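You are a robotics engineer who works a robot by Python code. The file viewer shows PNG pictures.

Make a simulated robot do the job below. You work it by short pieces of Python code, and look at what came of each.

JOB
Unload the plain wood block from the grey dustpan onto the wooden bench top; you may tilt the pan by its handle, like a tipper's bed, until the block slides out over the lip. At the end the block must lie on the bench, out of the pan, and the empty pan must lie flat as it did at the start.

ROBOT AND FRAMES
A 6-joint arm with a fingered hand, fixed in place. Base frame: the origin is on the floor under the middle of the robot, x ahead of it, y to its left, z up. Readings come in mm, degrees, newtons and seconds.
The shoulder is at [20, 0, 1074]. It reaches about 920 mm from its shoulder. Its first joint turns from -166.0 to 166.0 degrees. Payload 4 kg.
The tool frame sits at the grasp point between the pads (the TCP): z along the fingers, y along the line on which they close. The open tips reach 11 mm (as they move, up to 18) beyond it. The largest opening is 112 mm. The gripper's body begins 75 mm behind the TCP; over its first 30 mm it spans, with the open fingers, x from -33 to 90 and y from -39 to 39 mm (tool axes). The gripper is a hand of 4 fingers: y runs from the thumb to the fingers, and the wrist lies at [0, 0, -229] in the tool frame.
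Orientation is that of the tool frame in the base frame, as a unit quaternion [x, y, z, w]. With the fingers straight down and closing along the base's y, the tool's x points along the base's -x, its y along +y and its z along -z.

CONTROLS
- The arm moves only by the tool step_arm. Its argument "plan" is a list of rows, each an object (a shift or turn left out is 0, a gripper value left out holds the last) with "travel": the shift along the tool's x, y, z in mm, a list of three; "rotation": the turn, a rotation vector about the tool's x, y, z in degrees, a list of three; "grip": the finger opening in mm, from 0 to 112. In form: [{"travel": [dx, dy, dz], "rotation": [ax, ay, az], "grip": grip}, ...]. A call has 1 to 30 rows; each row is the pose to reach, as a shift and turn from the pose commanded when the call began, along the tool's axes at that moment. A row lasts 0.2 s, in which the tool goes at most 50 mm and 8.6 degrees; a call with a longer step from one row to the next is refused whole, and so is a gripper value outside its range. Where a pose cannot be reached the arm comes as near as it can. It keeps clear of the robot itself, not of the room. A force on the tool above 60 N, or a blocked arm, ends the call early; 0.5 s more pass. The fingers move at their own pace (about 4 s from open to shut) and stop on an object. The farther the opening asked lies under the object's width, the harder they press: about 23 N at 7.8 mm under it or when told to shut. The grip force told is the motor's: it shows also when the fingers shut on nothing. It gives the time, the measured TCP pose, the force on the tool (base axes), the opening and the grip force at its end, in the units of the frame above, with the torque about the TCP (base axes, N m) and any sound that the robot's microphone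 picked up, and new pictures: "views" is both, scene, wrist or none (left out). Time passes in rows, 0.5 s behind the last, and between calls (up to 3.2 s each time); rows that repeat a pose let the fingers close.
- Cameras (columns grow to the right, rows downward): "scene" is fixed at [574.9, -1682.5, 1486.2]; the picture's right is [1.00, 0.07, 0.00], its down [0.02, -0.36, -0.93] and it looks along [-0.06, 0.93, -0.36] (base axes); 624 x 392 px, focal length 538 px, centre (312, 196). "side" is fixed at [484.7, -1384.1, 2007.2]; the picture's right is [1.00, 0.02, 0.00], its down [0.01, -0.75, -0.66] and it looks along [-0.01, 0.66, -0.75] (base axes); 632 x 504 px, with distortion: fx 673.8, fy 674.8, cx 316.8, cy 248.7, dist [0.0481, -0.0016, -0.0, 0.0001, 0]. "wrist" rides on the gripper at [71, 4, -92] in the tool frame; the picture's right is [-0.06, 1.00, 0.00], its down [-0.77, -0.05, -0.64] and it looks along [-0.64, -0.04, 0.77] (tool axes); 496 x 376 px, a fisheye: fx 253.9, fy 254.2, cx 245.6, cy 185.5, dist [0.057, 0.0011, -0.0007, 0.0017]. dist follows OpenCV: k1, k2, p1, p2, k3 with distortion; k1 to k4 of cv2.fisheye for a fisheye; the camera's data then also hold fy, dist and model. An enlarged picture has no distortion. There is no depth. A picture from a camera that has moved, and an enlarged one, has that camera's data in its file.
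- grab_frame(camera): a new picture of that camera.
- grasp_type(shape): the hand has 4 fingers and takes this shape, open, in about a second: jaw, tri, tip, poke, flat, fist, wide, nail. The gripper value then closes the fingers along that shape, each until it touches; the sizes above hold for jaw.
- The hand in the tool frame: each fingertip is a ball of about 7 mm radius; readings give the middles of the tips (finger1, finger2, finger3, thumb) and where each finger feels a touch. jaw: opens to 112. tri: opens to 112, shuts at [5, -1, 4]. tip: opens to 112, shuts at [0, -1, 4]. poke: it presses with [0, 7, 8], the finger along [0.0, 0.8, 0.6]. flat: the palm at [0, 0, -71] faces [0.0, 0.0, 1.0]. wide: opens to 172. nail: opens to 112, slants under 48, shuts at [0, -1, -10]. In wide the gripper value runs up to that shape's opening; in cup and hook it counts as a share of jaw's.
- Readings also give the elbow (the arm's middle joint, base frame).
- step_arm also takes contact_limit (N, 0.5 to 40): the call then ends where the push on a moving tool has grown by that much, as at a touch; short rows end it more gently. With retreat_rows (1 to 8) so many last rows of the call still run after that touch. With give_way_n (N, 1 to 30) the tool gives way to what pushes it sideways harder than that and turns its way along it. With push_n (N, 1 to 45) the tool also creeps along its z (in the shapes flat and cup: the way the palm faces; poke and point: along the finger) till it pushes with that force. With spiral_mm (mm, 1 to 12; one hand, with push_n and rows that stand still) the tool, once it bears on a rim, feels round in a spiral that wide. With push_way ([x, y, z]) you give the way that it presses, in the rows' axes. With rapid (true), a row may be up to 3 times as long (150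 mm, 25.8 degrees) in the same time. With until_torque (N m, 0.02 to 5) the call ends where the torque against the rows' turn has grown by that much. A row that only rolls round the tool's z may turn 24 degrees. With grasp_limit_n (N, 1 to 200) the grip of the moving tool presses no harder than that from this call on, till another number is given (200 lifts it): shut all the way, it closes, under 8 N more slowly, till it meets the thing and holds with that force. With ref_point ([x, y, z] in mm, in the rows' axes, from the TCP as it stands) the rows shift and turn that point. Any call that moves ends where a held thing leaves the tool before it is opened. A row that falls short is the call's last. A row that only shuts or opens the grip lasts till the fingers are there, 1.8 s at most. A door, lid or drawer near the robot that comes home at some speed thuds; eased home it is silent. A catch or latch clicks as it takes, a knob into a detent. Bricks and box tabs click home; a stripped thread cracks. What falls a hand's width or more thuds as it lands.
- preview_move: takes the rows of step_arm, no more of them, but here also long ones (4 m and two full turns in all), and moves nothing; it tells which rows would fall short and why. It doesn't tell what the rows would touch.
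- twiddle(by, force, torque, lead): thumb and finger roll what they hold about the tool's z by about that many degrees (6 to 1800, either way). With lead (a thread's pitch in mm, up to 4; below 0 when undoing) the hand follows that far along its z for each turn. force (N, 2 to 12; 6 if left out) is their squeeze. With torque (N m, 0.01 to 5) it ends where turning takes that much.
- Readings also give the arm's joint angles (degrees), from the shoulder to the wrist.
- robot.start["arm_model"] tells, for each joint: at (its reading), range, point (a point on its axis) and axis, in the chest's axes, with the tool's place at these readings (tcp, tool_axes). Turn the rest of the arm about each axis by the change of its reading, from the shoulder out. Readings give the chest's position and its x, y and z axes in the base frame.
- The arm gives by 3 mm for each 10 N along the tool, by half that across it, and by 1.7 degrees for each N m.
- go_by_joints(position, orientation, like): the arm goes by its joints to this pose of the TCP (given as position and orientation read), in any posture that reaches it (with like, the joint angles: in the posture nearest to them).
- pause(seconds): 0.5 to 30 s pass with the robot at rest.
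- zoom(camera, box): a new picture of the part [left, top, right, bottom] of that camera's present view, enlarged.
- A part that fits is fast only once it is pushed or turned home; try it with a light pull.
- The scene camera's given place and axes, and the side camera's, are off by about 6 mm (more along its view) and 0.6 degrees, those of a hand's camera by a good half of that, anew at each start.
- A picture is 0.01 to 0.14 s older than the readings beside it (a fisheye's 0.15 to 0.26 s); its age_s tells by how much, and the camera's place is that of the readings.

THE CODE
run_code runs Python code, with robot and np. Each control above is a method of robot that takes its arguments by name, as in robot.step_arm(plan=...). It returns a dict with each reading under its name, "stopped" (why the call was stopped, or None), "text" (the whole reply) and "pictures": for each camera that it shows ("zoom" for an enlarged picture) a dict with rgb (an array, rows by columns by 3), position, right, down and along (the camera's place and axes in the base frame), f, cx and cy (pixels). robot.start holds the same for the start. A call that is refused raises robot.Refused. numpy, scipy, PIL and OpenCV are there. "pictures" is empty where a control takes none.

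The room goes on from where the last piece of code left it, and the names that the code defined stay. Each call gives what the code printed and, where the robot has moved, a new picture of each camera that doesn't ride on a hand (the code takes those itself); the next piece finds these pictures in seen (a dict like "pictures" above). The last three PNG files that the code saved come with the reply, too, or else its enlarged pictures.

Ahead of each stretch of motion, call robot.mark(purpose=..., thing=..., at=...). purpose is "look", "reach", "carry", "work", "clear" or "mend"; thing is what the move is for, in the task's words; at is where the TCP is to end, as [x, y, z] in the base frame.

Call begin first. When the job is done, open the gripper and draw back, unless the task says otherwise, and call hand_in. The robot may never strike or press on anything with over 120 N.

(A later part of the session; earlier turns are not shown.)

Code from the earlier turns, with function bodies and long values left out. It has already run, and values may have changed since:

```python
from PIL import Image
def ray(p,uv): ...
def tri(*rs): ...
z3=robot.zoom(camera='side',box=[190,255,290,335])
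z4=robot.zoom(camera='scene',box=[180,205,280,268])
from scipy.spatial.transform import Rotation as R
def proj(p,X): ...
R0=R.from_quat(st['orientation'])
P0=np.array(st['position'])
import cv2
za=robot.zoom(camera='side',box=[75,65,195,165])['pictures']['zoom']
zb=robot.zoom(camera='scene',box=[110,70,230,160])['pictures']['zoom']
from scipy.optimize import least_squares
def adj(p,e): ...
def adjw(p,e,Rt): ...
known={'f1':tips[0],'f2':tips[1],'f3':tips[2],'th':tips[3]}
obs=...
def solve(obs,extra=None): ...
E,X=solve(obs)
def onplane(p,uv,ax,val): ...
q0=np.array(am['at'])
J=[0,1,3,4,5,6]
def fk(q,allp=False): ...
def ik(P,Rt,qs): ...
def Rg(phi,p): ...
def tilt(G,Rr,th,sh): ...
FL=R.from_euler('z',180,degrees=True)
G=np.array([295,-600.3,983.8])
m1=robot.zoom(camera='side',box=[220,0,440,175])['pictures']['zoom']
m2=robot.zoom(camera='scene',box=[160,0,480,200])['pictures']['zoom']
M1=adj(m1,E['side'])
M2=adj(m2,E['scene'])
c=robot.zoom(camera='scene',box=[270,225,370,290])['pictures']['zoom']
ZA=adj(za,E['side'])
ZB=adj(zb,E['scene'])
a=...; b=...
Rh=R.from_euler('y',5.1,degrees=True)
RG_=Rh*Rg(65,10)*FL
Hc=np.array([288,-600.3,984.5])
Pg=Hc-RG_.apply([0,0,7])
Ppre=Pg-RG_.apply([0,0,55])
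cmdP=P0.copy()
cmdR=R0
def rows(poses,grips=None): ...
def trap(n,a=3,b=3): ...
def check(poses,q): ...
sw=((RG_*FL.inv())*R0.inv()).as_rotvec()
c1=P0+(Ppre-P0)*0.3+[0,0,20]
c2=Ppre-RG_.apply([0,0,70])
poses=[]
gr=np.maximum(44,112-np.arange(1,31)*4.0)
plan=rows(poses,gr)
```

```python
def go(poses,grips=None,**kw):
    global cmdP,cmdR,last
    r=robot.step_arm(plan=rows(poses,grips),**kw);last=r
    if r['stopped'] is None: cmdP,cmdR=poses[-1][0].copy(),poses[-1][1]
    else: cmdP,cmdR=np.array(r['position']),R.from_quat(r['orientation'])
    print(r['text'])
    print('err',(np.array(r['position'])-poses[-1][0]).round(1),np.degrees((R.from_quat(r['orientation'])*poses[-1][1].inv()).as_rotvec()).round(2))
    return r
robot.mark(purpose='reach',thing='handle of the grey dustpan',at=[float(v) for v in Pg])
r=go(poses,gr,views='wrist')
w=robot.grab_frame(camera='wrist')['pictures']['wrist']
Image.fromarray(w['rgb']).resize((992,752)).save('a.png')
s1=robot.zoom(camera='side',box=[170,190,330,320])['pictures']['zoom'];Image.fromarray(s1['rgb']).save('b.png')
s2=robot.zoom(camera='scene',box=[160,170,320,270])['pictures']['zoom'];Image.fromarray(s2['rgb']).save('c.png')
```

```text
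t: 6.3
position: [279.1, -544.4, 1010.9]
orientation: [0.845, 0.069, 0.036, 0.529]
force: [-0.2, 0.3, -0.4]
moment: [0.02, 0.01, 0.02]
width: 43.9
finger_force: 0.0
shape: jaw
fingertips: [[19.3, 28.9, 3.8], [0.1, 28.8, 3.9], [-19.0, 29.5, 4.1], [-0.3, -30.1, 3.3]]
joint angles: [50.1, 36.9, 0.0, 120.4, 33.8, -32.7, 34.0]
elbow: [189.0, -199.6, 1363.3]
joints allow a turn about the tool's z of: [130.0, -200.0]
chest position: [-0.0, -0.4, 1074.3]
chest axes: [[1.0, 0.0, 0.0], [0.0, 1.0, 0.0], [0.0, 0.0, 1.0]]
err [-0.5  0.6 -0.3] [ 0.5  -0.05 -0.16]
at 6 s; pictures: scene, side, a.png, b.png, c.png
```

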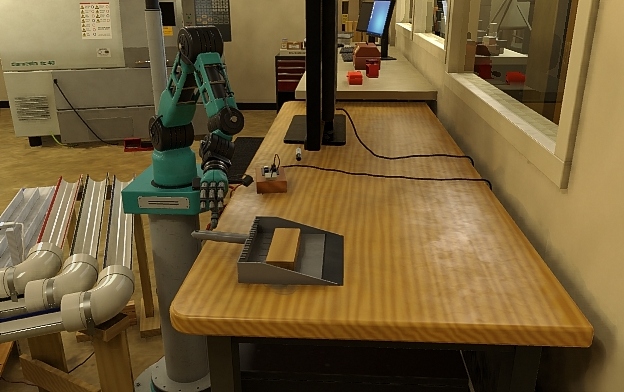

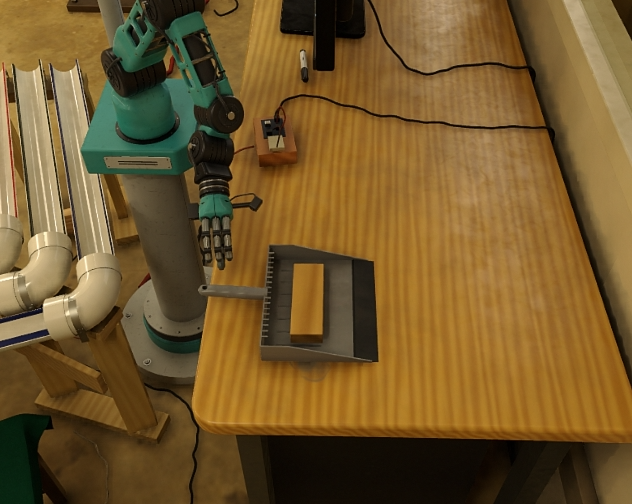

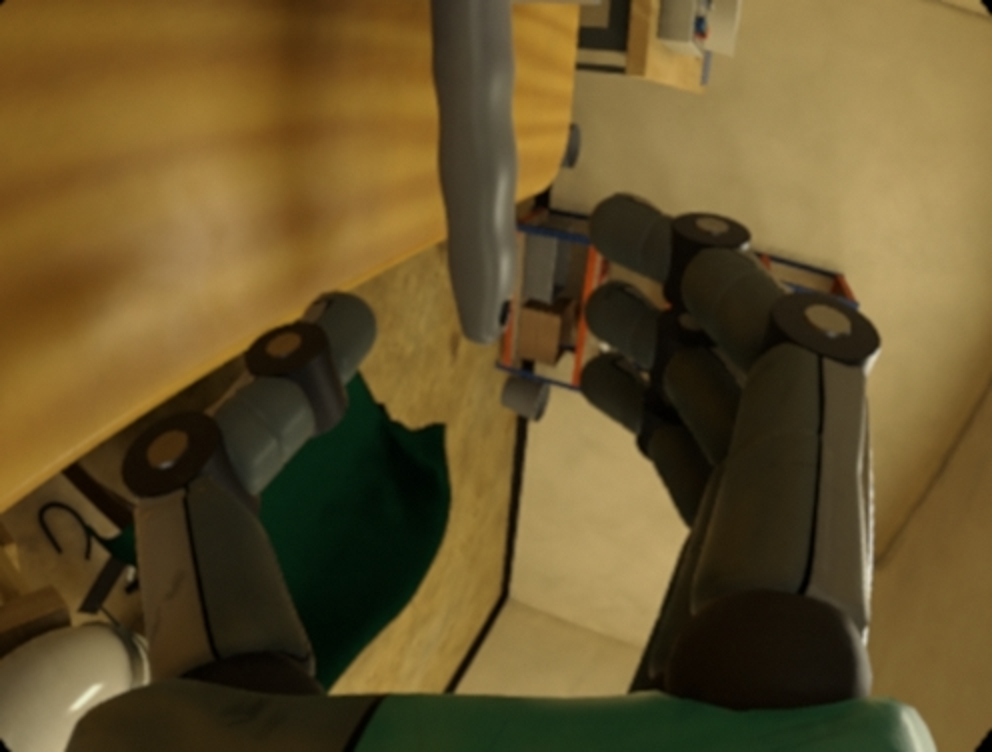

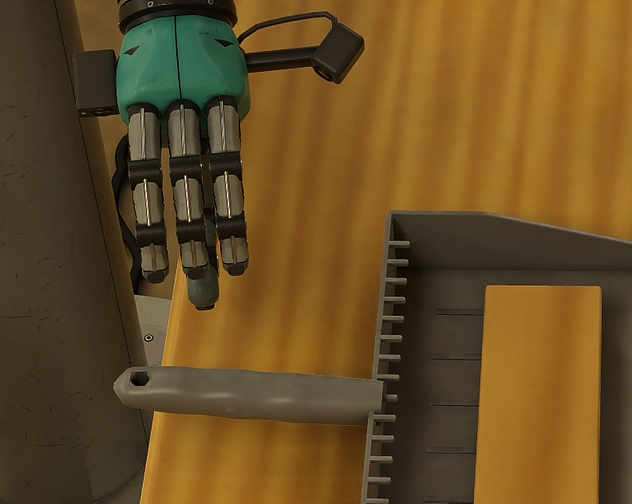

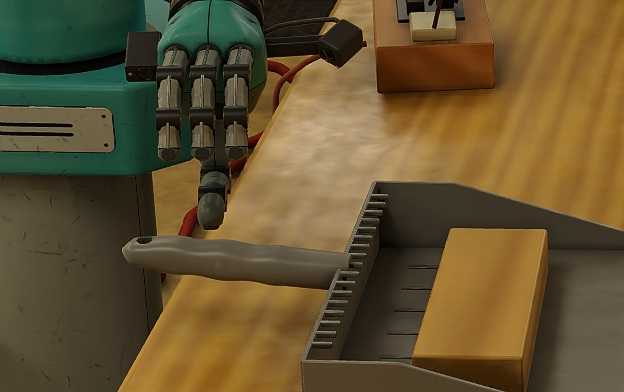

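```python
P1=np.array(r['position']);R1=R.from_quat(r['orientation'])
t1=[P1+R1.apply(t) for t in r['fingertips']]
for k,t in zip(('g1','g2','g3','gt'),t1):known[k]=t
def undist(w,uv):
    K=np.array([[w['f'],0,w['cx']],[0,w['fy'],w['cy']],[0,0,1]])
    n=cv2.fisheye.undistortPoints(np.array([[uv]],float),K,np.array(w['dist']))[0,0]
    return (w['cx']+w['f']*n[0],w['cy']+w['fy']*n[1])
obs2=list(obs)
for k,a,b,c in(('g1',(235,262),(237,148),(624,228)),('g2',(195,266),(203,149),(616,313)),('g3',(155,269),(169,149),(607,381)),('gt',(203,295),(211,216),(344,324))):
    obs2+=[('side',s1,k,a,2,None),('scene',s2,k,b,2,None),('wrist',w,k,undist(w,(c[0]/2,c[1]/2)),1.5,R1)]
obs2+=[('wrist',w,'hole',undist(w,(506/2,314/2)),2,R1),('wrist',w,'handle end',undist(w,(484/2,338/2)),3,R1)]
E2,X2=solve(obs2)
Wa=adjw(w,E2['wrist'],R1);S3=adj(z3['pictures']['zoom'],E2['side']);C4=adj(z4['pictures']['zoom'],E2['scene'])
yh=X2['hole'][1]
for p,L in((S3,[(160,226),(240,230.5),(300,235)]),(C4,[(160,187.5),(200,192),(240,195.5),(280,201)])):
    print([onplane(p,u,1,yh).round(1) for u in L])
print([onplane(Wa,undist(w,(u/2,v/2)),1,yh).round(1) for u,v in((473,60),(478,170),(482,250))])
```

```text
cost 27.93344756468074 {'side': array([-0.54,  3.05, -1.78, -0.22,  0.07,  0.08]), 'scene': array([ 1.  ,  1.39,  3.01,  0.42,  0.1 , -0.38]), 'wrist': array([-1.236e+01,  2.500e-01,  5.920e+00, -2.100e-01,  1.000e-02,
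       -2.800e-01])}
back far top [ 368.  -478.4  983.3] [0.8 1.2 1.1]
back near bot [ 368.1 -720.6  936.2] [0.9 1.8 1.7]
back near top [ 368.2 -719.2  983.3] [0.9 1.5 1.1]
blk top far L [ 419.6 -514.1  968. ] [0.8 1.3 1.2]
blk top far R [ 478.9 -514.2  968.8] [0.9 1.4 1.3]
blk top near L [ 420.5 -683.3  968. ] [0.9 1.6 1.2]
blk top near R [ 479.8 -683.3  968.8] [0.9 1.6 1.3]
handle end [ 242.4 -599.1  985.7] [1.5 2.2 1.7]
hole [ 254.6 -598.7  994.9] [0.6 0.9 0.8]
lip far [ 582.9 -478.   936.3] [1.1 1.7 1.5]
lip near [ 583.1 -719.6  936.2] [1.  1.7 1.5]
side far kink [ 418.6 -476.   981.9] [2.1 7.2 5.5]
side near kink [ 421.7 -719.2  984. ] [1.9 5.1 4.6]
[array([ 273.8, -598.7,  984.7]), array([ 297.9, -598.7,  983. ]), array([ 315.9, -598.7,  981.2])]
[array([ 273.3, -598.7,  985.3]), array([ 287.7, -598.7,  983.9]), array([ 302.2, -598.7,  982.9]), array([ 316.7, -598.7,  981.1])]
[array([ 333.5, -598.7,  980.3]), array([ 301. , -598.7,  982.3]), array([ 275.6, -598.7,  984. ])]
at 6 s; pictures: none, as the robot has not moved
```

```python
Hc=np.array([288.5,-598.9,983.8]);LIP=np.array([583,-598.9,936.3])
Pg=Hc-RG_.apply([0,0,2.0])
a=cmdP.copy()
poses=[(a+(Pg-a)*s,RG_) for s in trap(7,2,3)]
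robot.mark(purpose='reach',thing='handle of the grey dustpan',at=[float(v) for v in Pg])
r=go(poses+[(Pg,RG_)],[44]*6+[40,12])
def look(b1=[170,190,400,380],b2=[160,150,400,300]):
    global w,s1,s2
    w=robot.grab_frame(camera='wrist')['pictures']['wrist']
    Image.fromarray(w['rgb']).resize((992,752)).save('a.png')
    s1=robot.zoom(camera='side',box=b1)['pictures']['zoom'];Image.fromarray(s1['rgb']).save('b.png')
    s2=robot.zoom(camera='scene',box=b2)['pictures']['zoom'];Image.fromarray(s2['rgb']).save('c.png')
look([185,220,395,390],[180,195,360,305])
```

```text
t: 9.2
position: [286.4, -597.3, 983.8]
orientation: [0.841, 0.07, 0.034, 0.535]
force: [-0.1, -0.7, 0.2]
moment: [-0.3, 0.0, 0.02]
width: 20.9
finger_force: 23.0
shape: jaw
fingertips: [[18.6, 16.2, 4.2], [0.1, 18.6, 4.0], [-19.0, 19.2, 3.6], [-0.3, -17.1, 3.3]]
touch: [[19.4, 12.0, 6.3], [-0.9, 13.7, 5.7], [-18.8, 14.1, 3.9], [0.5, -14.5, -1.6]]
joint angles: [54.1, 44.0, 0.0, 110.1, 29.7, -32.5, 28.5]
elbow: [192.7, -241.4, 1326.1]
joints allow a turn about the tool's z of: [140.0, -200.0]
chest position: [-0.0, -0.4, 1074.3]
chest axes: [[1.0, 0.0, 0.0], [0.0, 1.0, 0.0], [0.0, 0.0, 1.0]]
err [-1.8 -0.2 -0.9] [-0.34  0.14 -0.18]
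at 9 s; pictures: scene, side, a.png, b.png, c.png
```

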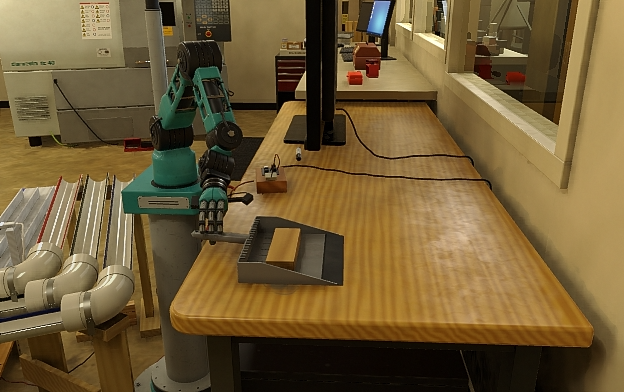

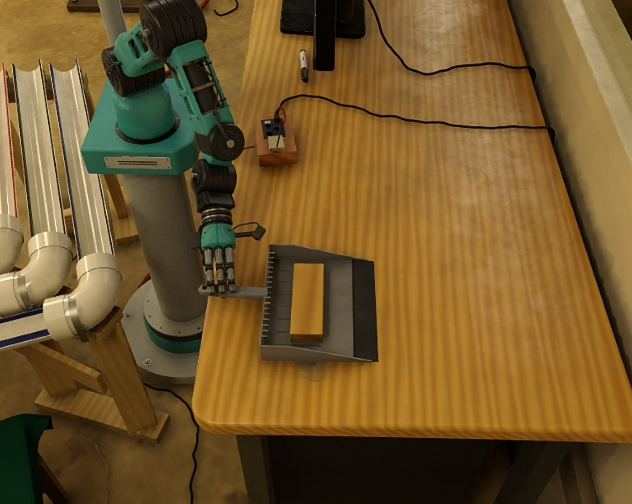

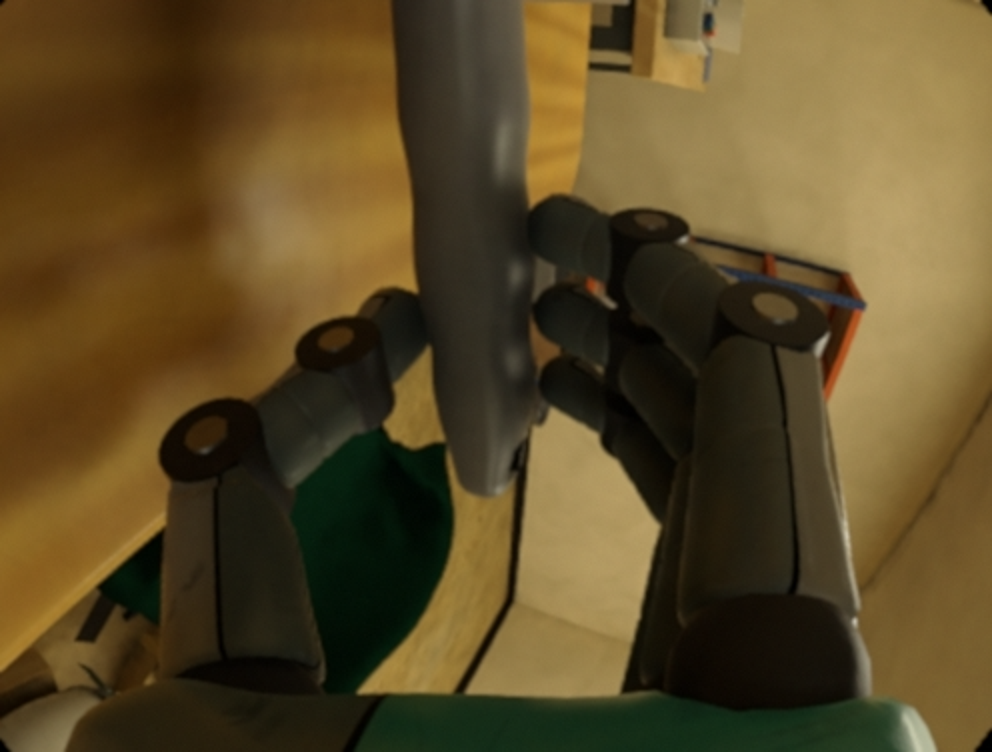

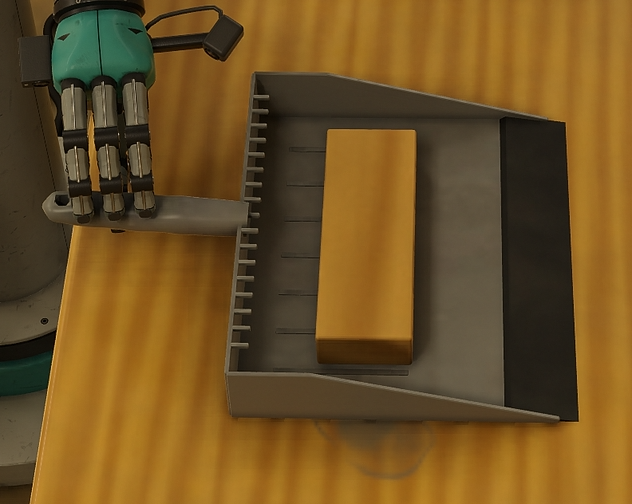

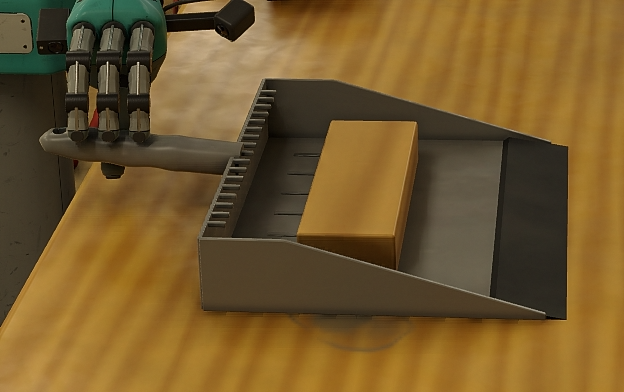

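```python
def pan(th,sh,dz=0,dy=0):
    P,Rr=tilt(Pg,RG_,th,sh);return P+[0,dy,dz],Rr
ss=trap(9,2,2)
poses=[pan(11*(s**0.8),65*s) for s in ss]
more=[pan(t,65) for t in np.linspace(14,42,15)]
print(robot.preview_move(plan=rows(poses+more))['text'])
robot.mark(purpose='work',thing='grey dustpan, tilted by its handle',at=[float(v) for v in poses[-1][0]])
r=go(poses)
look([215,200,455,390],[200,170,420,308])
```

```text
would fall short: row 24 (row 24: the arm can't take that pose from this posture; short by 7.0 mm and 1.0 degrees; no clear posture reaches the last pose from here; it does with the tool turned by [10.0, -6.0, 9.0] degrees about the base axes)
fingertips at the last pose, as now bent (base frame): [[485.0, -606.0, 1165.0], [472.0, -610.0, 1179.0], [459.0, -613.0, 1192.0], [449.0, -594.0, 1158.0]]
t: 11.3
position: [368.6, -598.2, 1040.8]
orientation: [0.843, 0.118, -0.046, 0.522]
force: [-0.2, 0.8, -1.3]
moment: [-0.23, -0.08, 0.01]
width: 20.7
finger_force: 23.0
shape: jaw
fingertips: [[18.6, 16.2, 4.2], [-0.6, 16.9, 4.6], [-20.1, 17.7, 3.3], [-0.3, -17.1, 3.3]]
touch: [[19.4, 12.8, 5.7], [0.1, 13.4, 5.7], [-19.3, 13.3, 2.5], [-0.5, -14.8, -0.1]]
joint angles: [44.1, 43.8, 0.0, 93.5, 38.1, -10.0, 17.6]
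elbow: [233.8, -206.7, 1332.2]
joints allow a turn about the tool's z of: [150.0, -190.0]
chest position: [-0.0, -0.4, 1074.3]
chest axes: [[1.0, 0.0, 0.0], [0.0, 1.0, 0.0], [0.0, 0.0, 1.0]]
err [ 0.7 -1.1  0.8] [ 0.15 -0.08 -0.41]
at 11 s; pictures: scene, side, a.png, b.png, c.png
```

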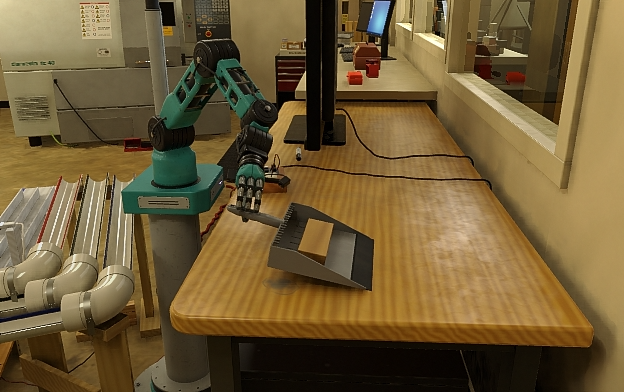

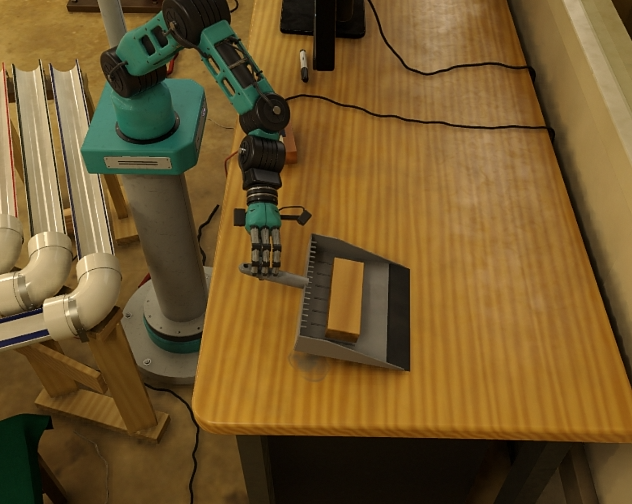

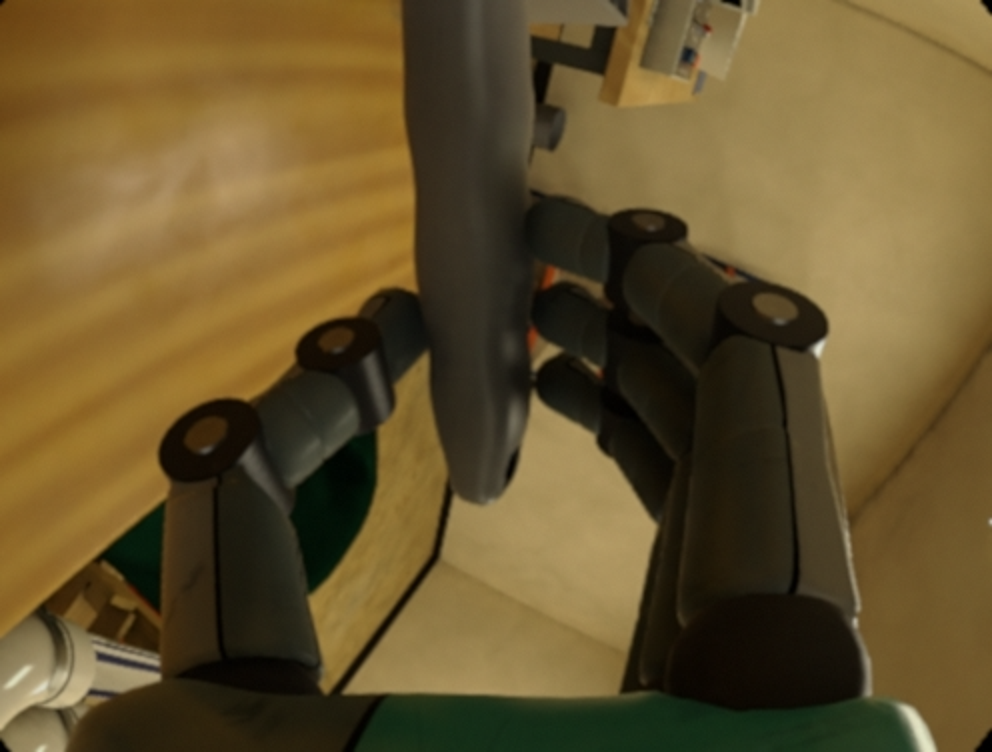

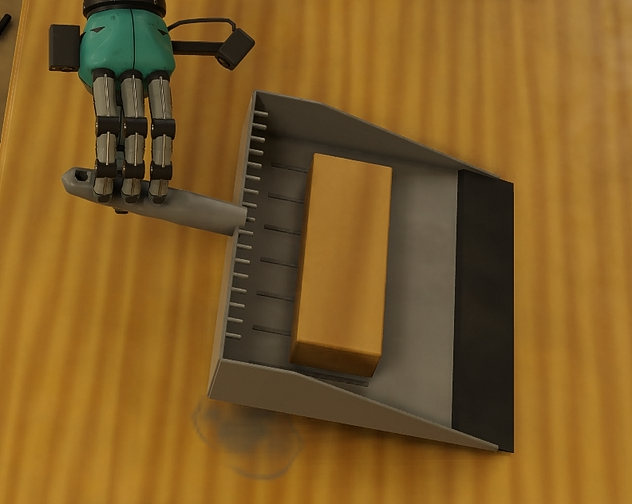

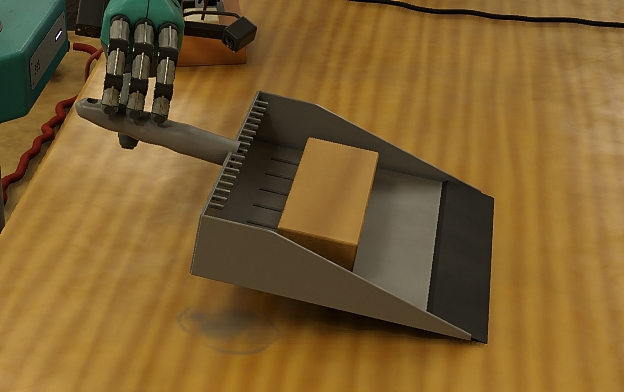

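```python
def panpose(d):
    A=adj(s1,E2['side']);B=adj(s2,E2['scene'])
    def f(x):
        rr=R.from_euler('xyz',x[3:],degrees=True);o=[]
        for k,(a,b) in d.items():
            Y=LIP+x[:3]+rr.apply(X2[k]-LIP)
            if a is not None:o+=list(proj(A,Y)-a)
            if b is not None:o+=list(proj(B,Y)-b)
        return o
    s=least_squares(f,np.zeros(6));x=s.x;rr=R.from_euler('xyz',x[3:],degrees=True)
    print('lip shift',x[:3].round(1),'roll,tilt,yaw',x[3:].round(1),'rms',np.sqrt(np.mean(s.fun**2)).round(2))
    for k in('lip near','lip far','back near bot'):print(k,(LIP+x[:3]+rr.apply(X2[k]-LIP)).round(1))
    return x
x=panpose({'back near top':((222,359),(202,215)),'back far top':((255,91),(258,91)),'back near bot':((209,398),(192,274)),'lip near':((514,452),(488,343)),'lip far':((513,184),(494,197))})
```

```text
lip shift [ 65.1 -18.5   0.1] roll,tilt,yaw [-0.1 11.2 -3.9] rms 0.55
lip near [ 640.1 -737.9  936.4]
lip far [ 656.1 -496.8  936.3]
back near bot [ 429.6 -724.7  978.1]
at 11 s; pictures: none, as the robot has not moved
```

```python
L1=LIP+[x[0],x[1],0];ax=R.from_euler('z',x[5],degrees=True).apply([0,1,0])
Pa,Ra=cmdP.copy(),cmdR
def tip(dth):
    rr=R.from_rotvec(ax*np.radians(dth));return L1+rr.apply(Pa-L1),rr*Ra
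poses=[tip(26*s) for s in trap(11,2,2)]
pv=robot.preview_move(plan=rows(poses))['text'];print(pv)
if pv.startswith('every row'):
    robot.mark(purpose='work',thing='grey dustpan, tilted until the block slides out',at=[float(v) for v in poses[-1][0]])
    r=go(poses)
    look([260,180,520,390],[240,150,480,302])
```

```text
every row is in reach
fingertips at the last pose, as now bent (base frame): [[465.0, -611.0, 1150.0], [451.0, -614.0, 1162.0], [437.0, -618.0, 1174.0], [431.0, -598.0, 1140.0]]
t: 14.3
position: [442.3, -604.1, 1153.3]
orientation: [0.818, 0.237, -0.23, 0.471]
force: [0.6, 0.2, -1.0]
moment: [-0.2, -0.09, 0.01]
width: 20.6
finger_force: 23.0
shape: jaw
fingertips: [[18.6, 16.2, 4.2], [-0.6, 16.9, 4.6], [-20.1, 17.7, 3.3], [-0.3, -17.1, 3.3]]
touch: [[18.6, 12.6, 4.6], [-0.4, 13.1, 6.0], [-19.2, 13.2, 2.1], [-0.5, -12.7, -0.6]]
joint angles: [34.9, 55.7, 0.0, 43.9, 61.1, 22.5, -32.7]
elbow: [297.1, -195.7, 1259.5]
joints allow a turn about the tool's z of: [200.0, -140.0]
chest position: [-0.0, -0.4, 1074.3]
chest axes: [[1.0, 0.0, 0.0], [0.0, 1.0, 0.0], [0.0, 0.0, 1.0]]
err [ 0.7 -2.   0.6] [-0.07 -0.07  0.15]
at 14 s; pictures: scene, side, a.png, b.png, c.png
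```

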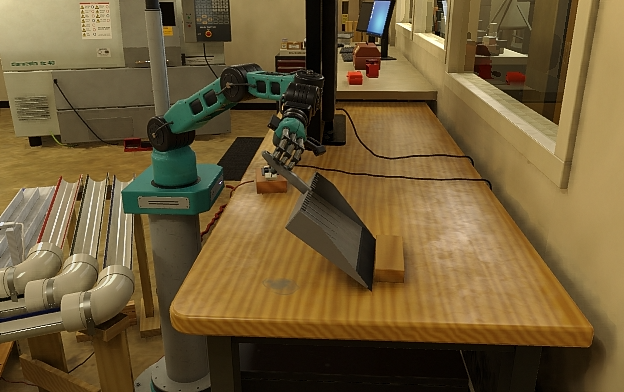

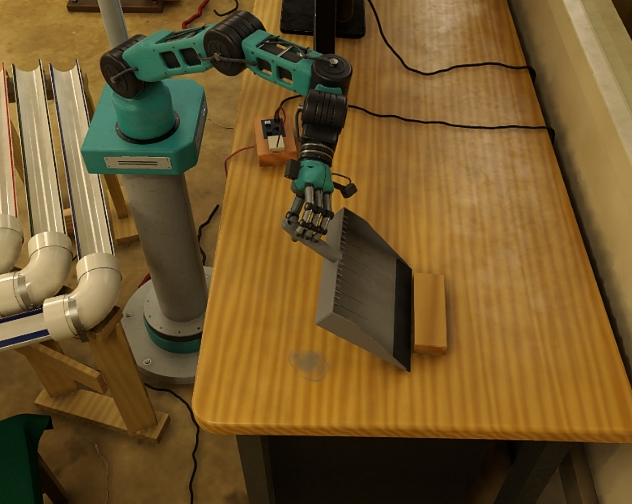

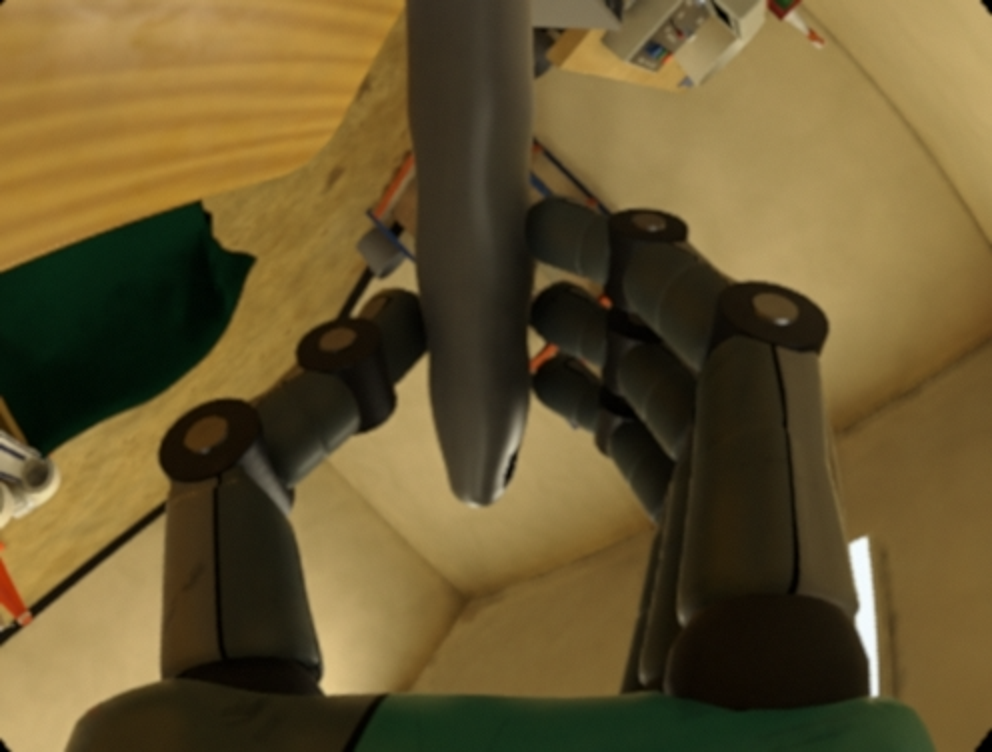

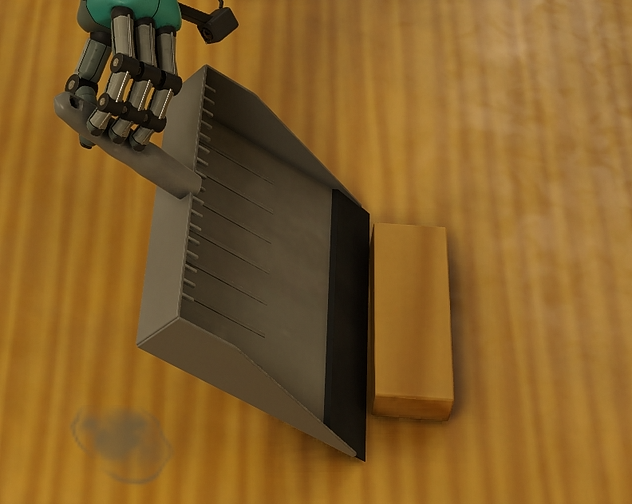

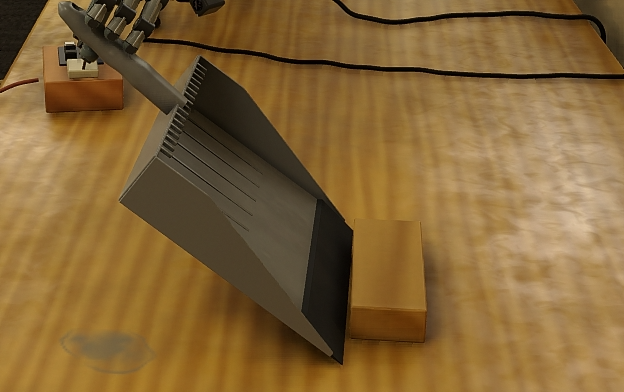

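```python
x=panpose({'back near top':((179,317),(160,153)),'back far top':((206,64),(199,55)),'back near bot':((137,345),(119,200)),'lip near':((365,461),(343,365)),'lip far':((370,214),(353,231))})
Pa,Ra=cmdP.copy(),cmdR
Lc=LIP+[x[0],x[1],0];Rc=R.from_euler('xyz',[0,x[4],x[5]],degrees=True)
relP=Rc.inv().apply(Pa-Lc);relR=Rc.inv()*Ra
def hand(L,th,yaw):
    rr=R.from_euler('xyz',[0,th,yaw],degrees=True);return L+rr.apply(relP),rr*relR
n=18
st_=trap(n,3,6);sl=np.r_[trap(13,2,3),np.ones(5)]
poses=[hand(Lc+(LIP-Lc)*b,x[4]*(1-a),x[5]*(1-b)) for a,b in zip(st_,sl)]
print(poses[-1][0].round(1),Pg.round(1),np.degrees((poses[-1][1]*RG_.inv()).as_rotvec()).round(1))
pv=robot.preview_move(plan=rows(poses))['text'];print(pv)
if pv.startswith('every row') and np.linalg.norm(poses[-1][0]-Pg)<5 and abs(poses[-1][0][2]-Pg[2])<2:
    robot.mark(purpose='carry',thing='empty grey dustpan, back flat in its place',at=[float(v) for v in poses[-1][0]])
    r=go(poses)
    look([185,220,395,390],[180,195,360,305])
```

```text
lip shift [ 66.7 -21.    1.2] roll,tilt,yaw [ 0.3 36.9 -4.6] rms 0.97
lip near [ 639.7 -740.2  936.9]
lip far [ 659.6 -499.5  938. ]
back near bot [ 468.2 -727.5 1065.9]
[ 286.1 -597.8  984. ] [ 288.2 -597.1  984.7] [-1.2  0.1  4.4]
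every row is in reach
fingertips at the last pose, as now bent (base frame): [[307.0, -604.0, 996.0], [289.0, -609.0, 998.0], [270.0, -613.0, 999.0], [285.0, -594.0, 967.0]]
t: 18.2
position: [285.1, -598.3, 985.1]
orientation: [0.835, 0.102, 0.052, 0.539]
force: [0.2, 0.7, 2.2]
moment: [-0.27, -0.16, 0.02]
width: 21.0
finger_force: 23.0
shape: jaw
fingertips: [[18.6, 16.2, 4.2], [-0.6, 16.9, 4.6], [-18.6, 16.7, 3.8], [-0.5, -17.2, 1.7]]
touch: [[18.4, 12.9, 5.8], [-0.4, 12.5, 5.2], [-17.7, 13.0, 1.6], [-0.4, -12.8, -0.9]]
joint angles: [57.0, 43.3, 0.0, 111.9, 23.3, -36.9, 21.9]
elbow: [177.7, -245.1, 1332.6]
joints allow a turn about the tool's z of: [150.0, -190.0]
chest position: [-0.0, -0.3, 1074.3]
chest axes: [[1.0, 0.0, 0.0], [0.0, 1.0, -0.0001], [0.0, 0.0001, 1.0]]
err [-1.  -0.5  1.1] [ 0.09  0.17 -0.33]
at 18 s; pictures: scene, side, a.png, b.png, c.png
```

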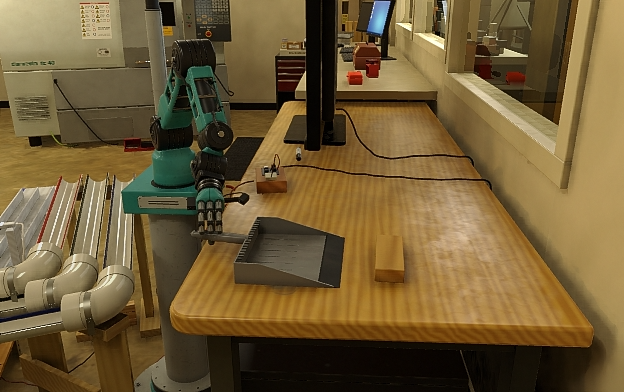

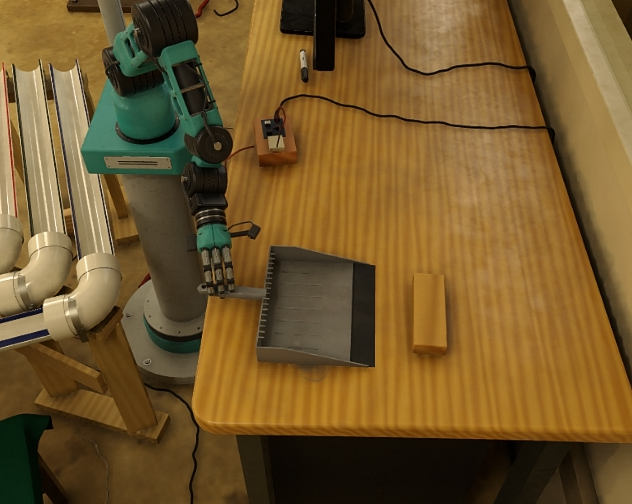

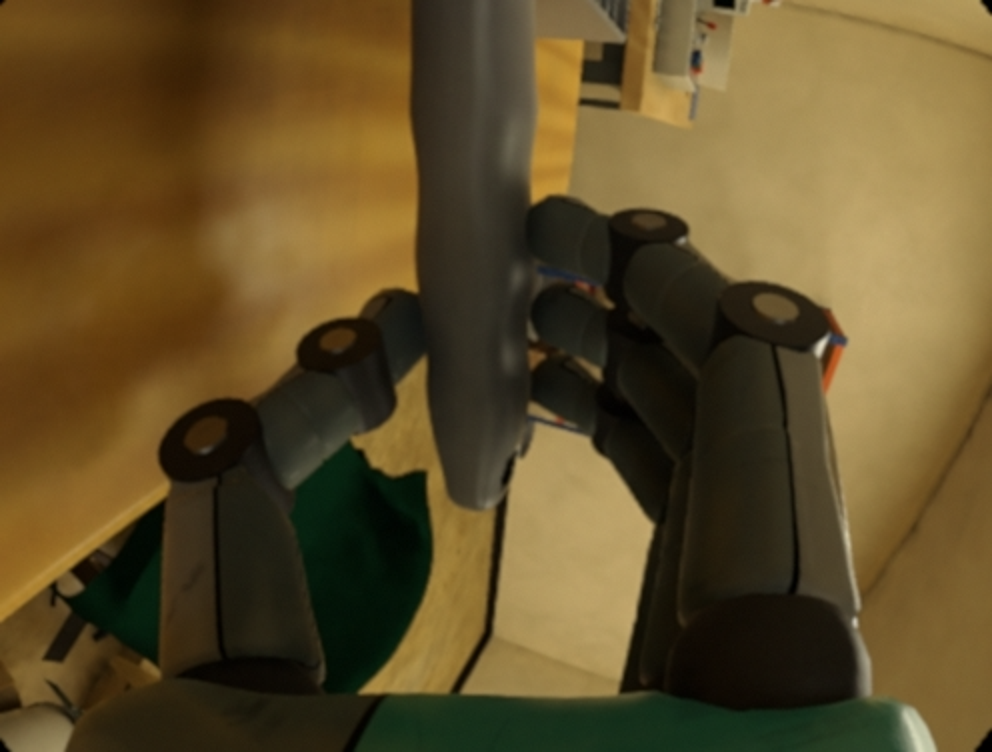

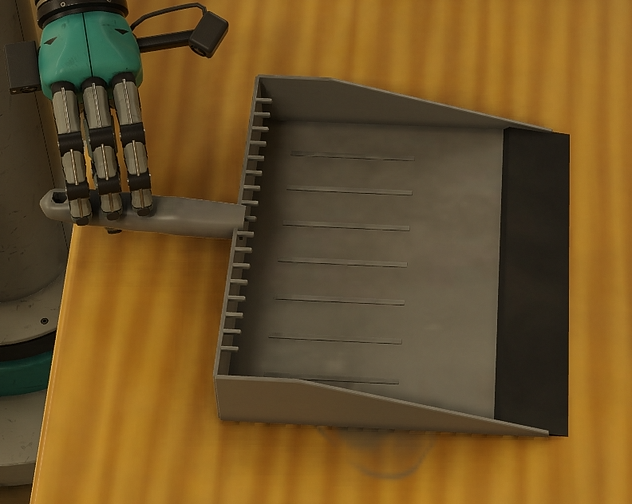

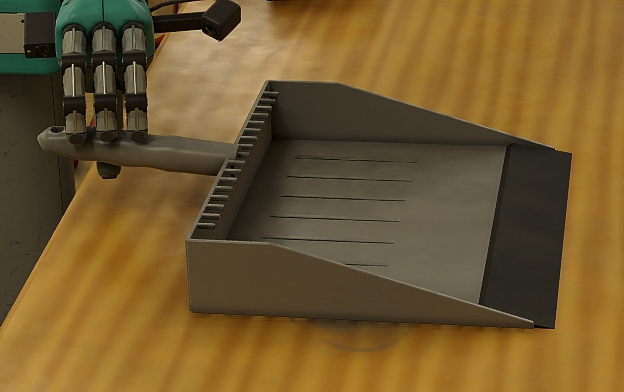

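```python
x=panpose({'back near top':((215,376),(187,239)),'back far top':((257,75),(266,80)),'back near bot':((219,420),(191,311)),'lip near':((568,436),(555,328)),'lip far':((569,134),(572,153))})
a=cmdP.copy();Rr=cmdR
c1=a-Rr.apply([0,0,60]);c2=a-Rr.apply([0,0,100]);e=a-Rr.apply([0,0,120])+[0,0,70]
poses=[(a,Rr)];gr=[46]
for s in trap(12,3,3):
    P=(1-s)**3*a+3*(1-s)**2*s*c1+3*(1-s)*s*s*c2+s**3*e
    poses.append((P,Rr));gr.append(46 if s<0.35 else gr[-1]+5)
pv=robot.preview_move(plan=rows(poses,gr))['text'];print(pv,gr)
if pv.startswith('every row') and abs(x[4])<1 and abs(x[3])<1:
    robot.mark(purpose='clear',thing='grey dustpan',at=[float(v) for v in e])
    r=go(poses,gr)
    look([185,220,395,390],[180,195,360,305])
    Image.fromarray(robot.zoom(camera='scene',box=[290,210,430,298])['pictures']['zoom']['rgb']).save('a.png')
```

```text
lip shift [ -2.2 -10.8   0.3] roll,tilt,yaw [ 0.  -0.  -2.3] rms 0.37
lip near [ 576.  -730.4  936.5]
lip far [ 585.4 -489.   936.6]
back near bot [ 361.2 -722.8  936.4]
every row is in reach
fingertips at the last pose, as now bent (base frame): [[283.0, -497.0, 1116.0], [265.0, -502.0, 1117.0], [246.0, -507.0, 1118.0], [260.0, -487.0, 1087.0]] [46, 46, 46, 46, 46, 51, 56, 61, 66, 71, 76, 81, 86]
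t: 22.8
position: [262.1, -491.7, 1103.8]
orientation: [0.835, 0.101, 0.053, 0.539]
force: [-0.4, -0.6, 0.3]
moment: [-0.03, 0.01, -0.01]
width: 84.1
finger_force: 0.0
shape: jaw
fingertips: [[19.2, 50.4, 3.6], [0.0, 49.1, 4.3], [-18.8, 48.7, 4.8], [0.2, -50.9, 3.5]]
joint angles: [49.6, 19.2, 0.0, 129.4, 28.7, -28.1, 25.5]
elbow: [127.7, -125.6, 1427.8]
joints allow a turn about the tool's z of: [140.0, -190.0]
chest position: [-0.0, -0.4, 1074.3]
chest axes: [[1.0, 0.0, 0.0], [0.0, 1.0, 0.0], [0.0, 0.0, 1.0]]
err [ 0.4 -0.5  0.3] [ 0.1   0.01 -0.37]
at 23 s; pictures: scene, side, b.png, c.png, a.png
```

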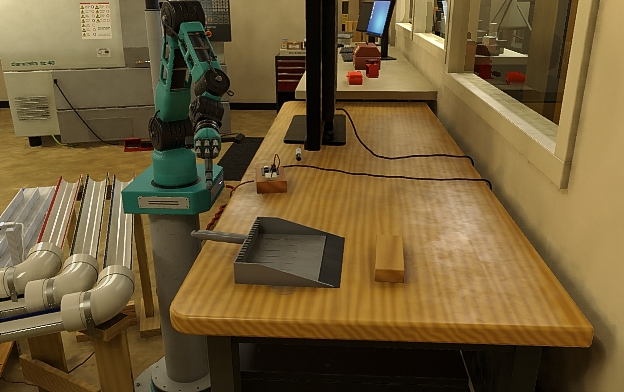

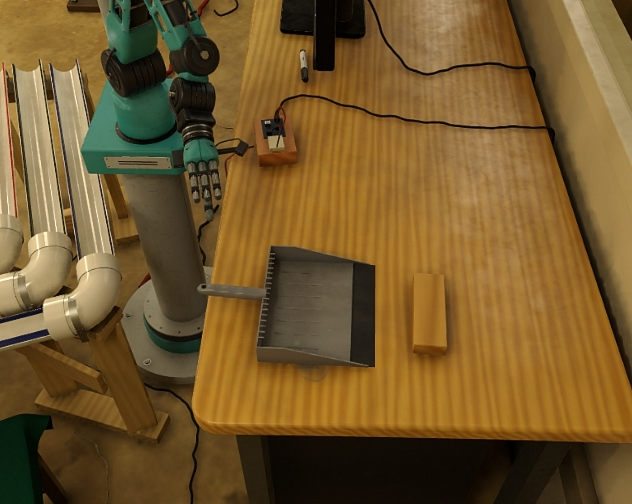

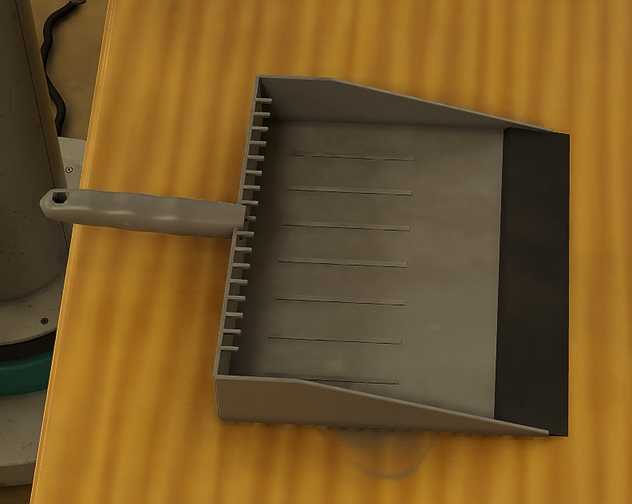

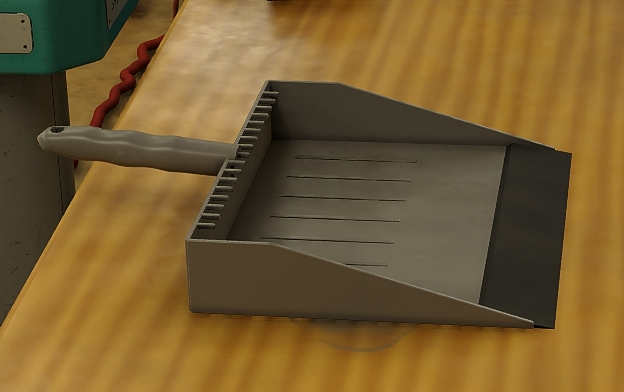

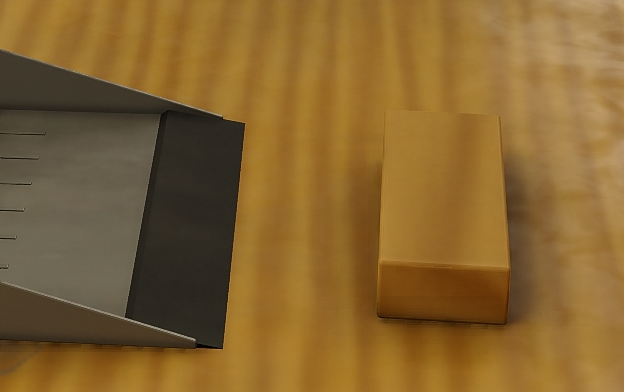

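Request:
hand_in()

```text
Handed in.
```

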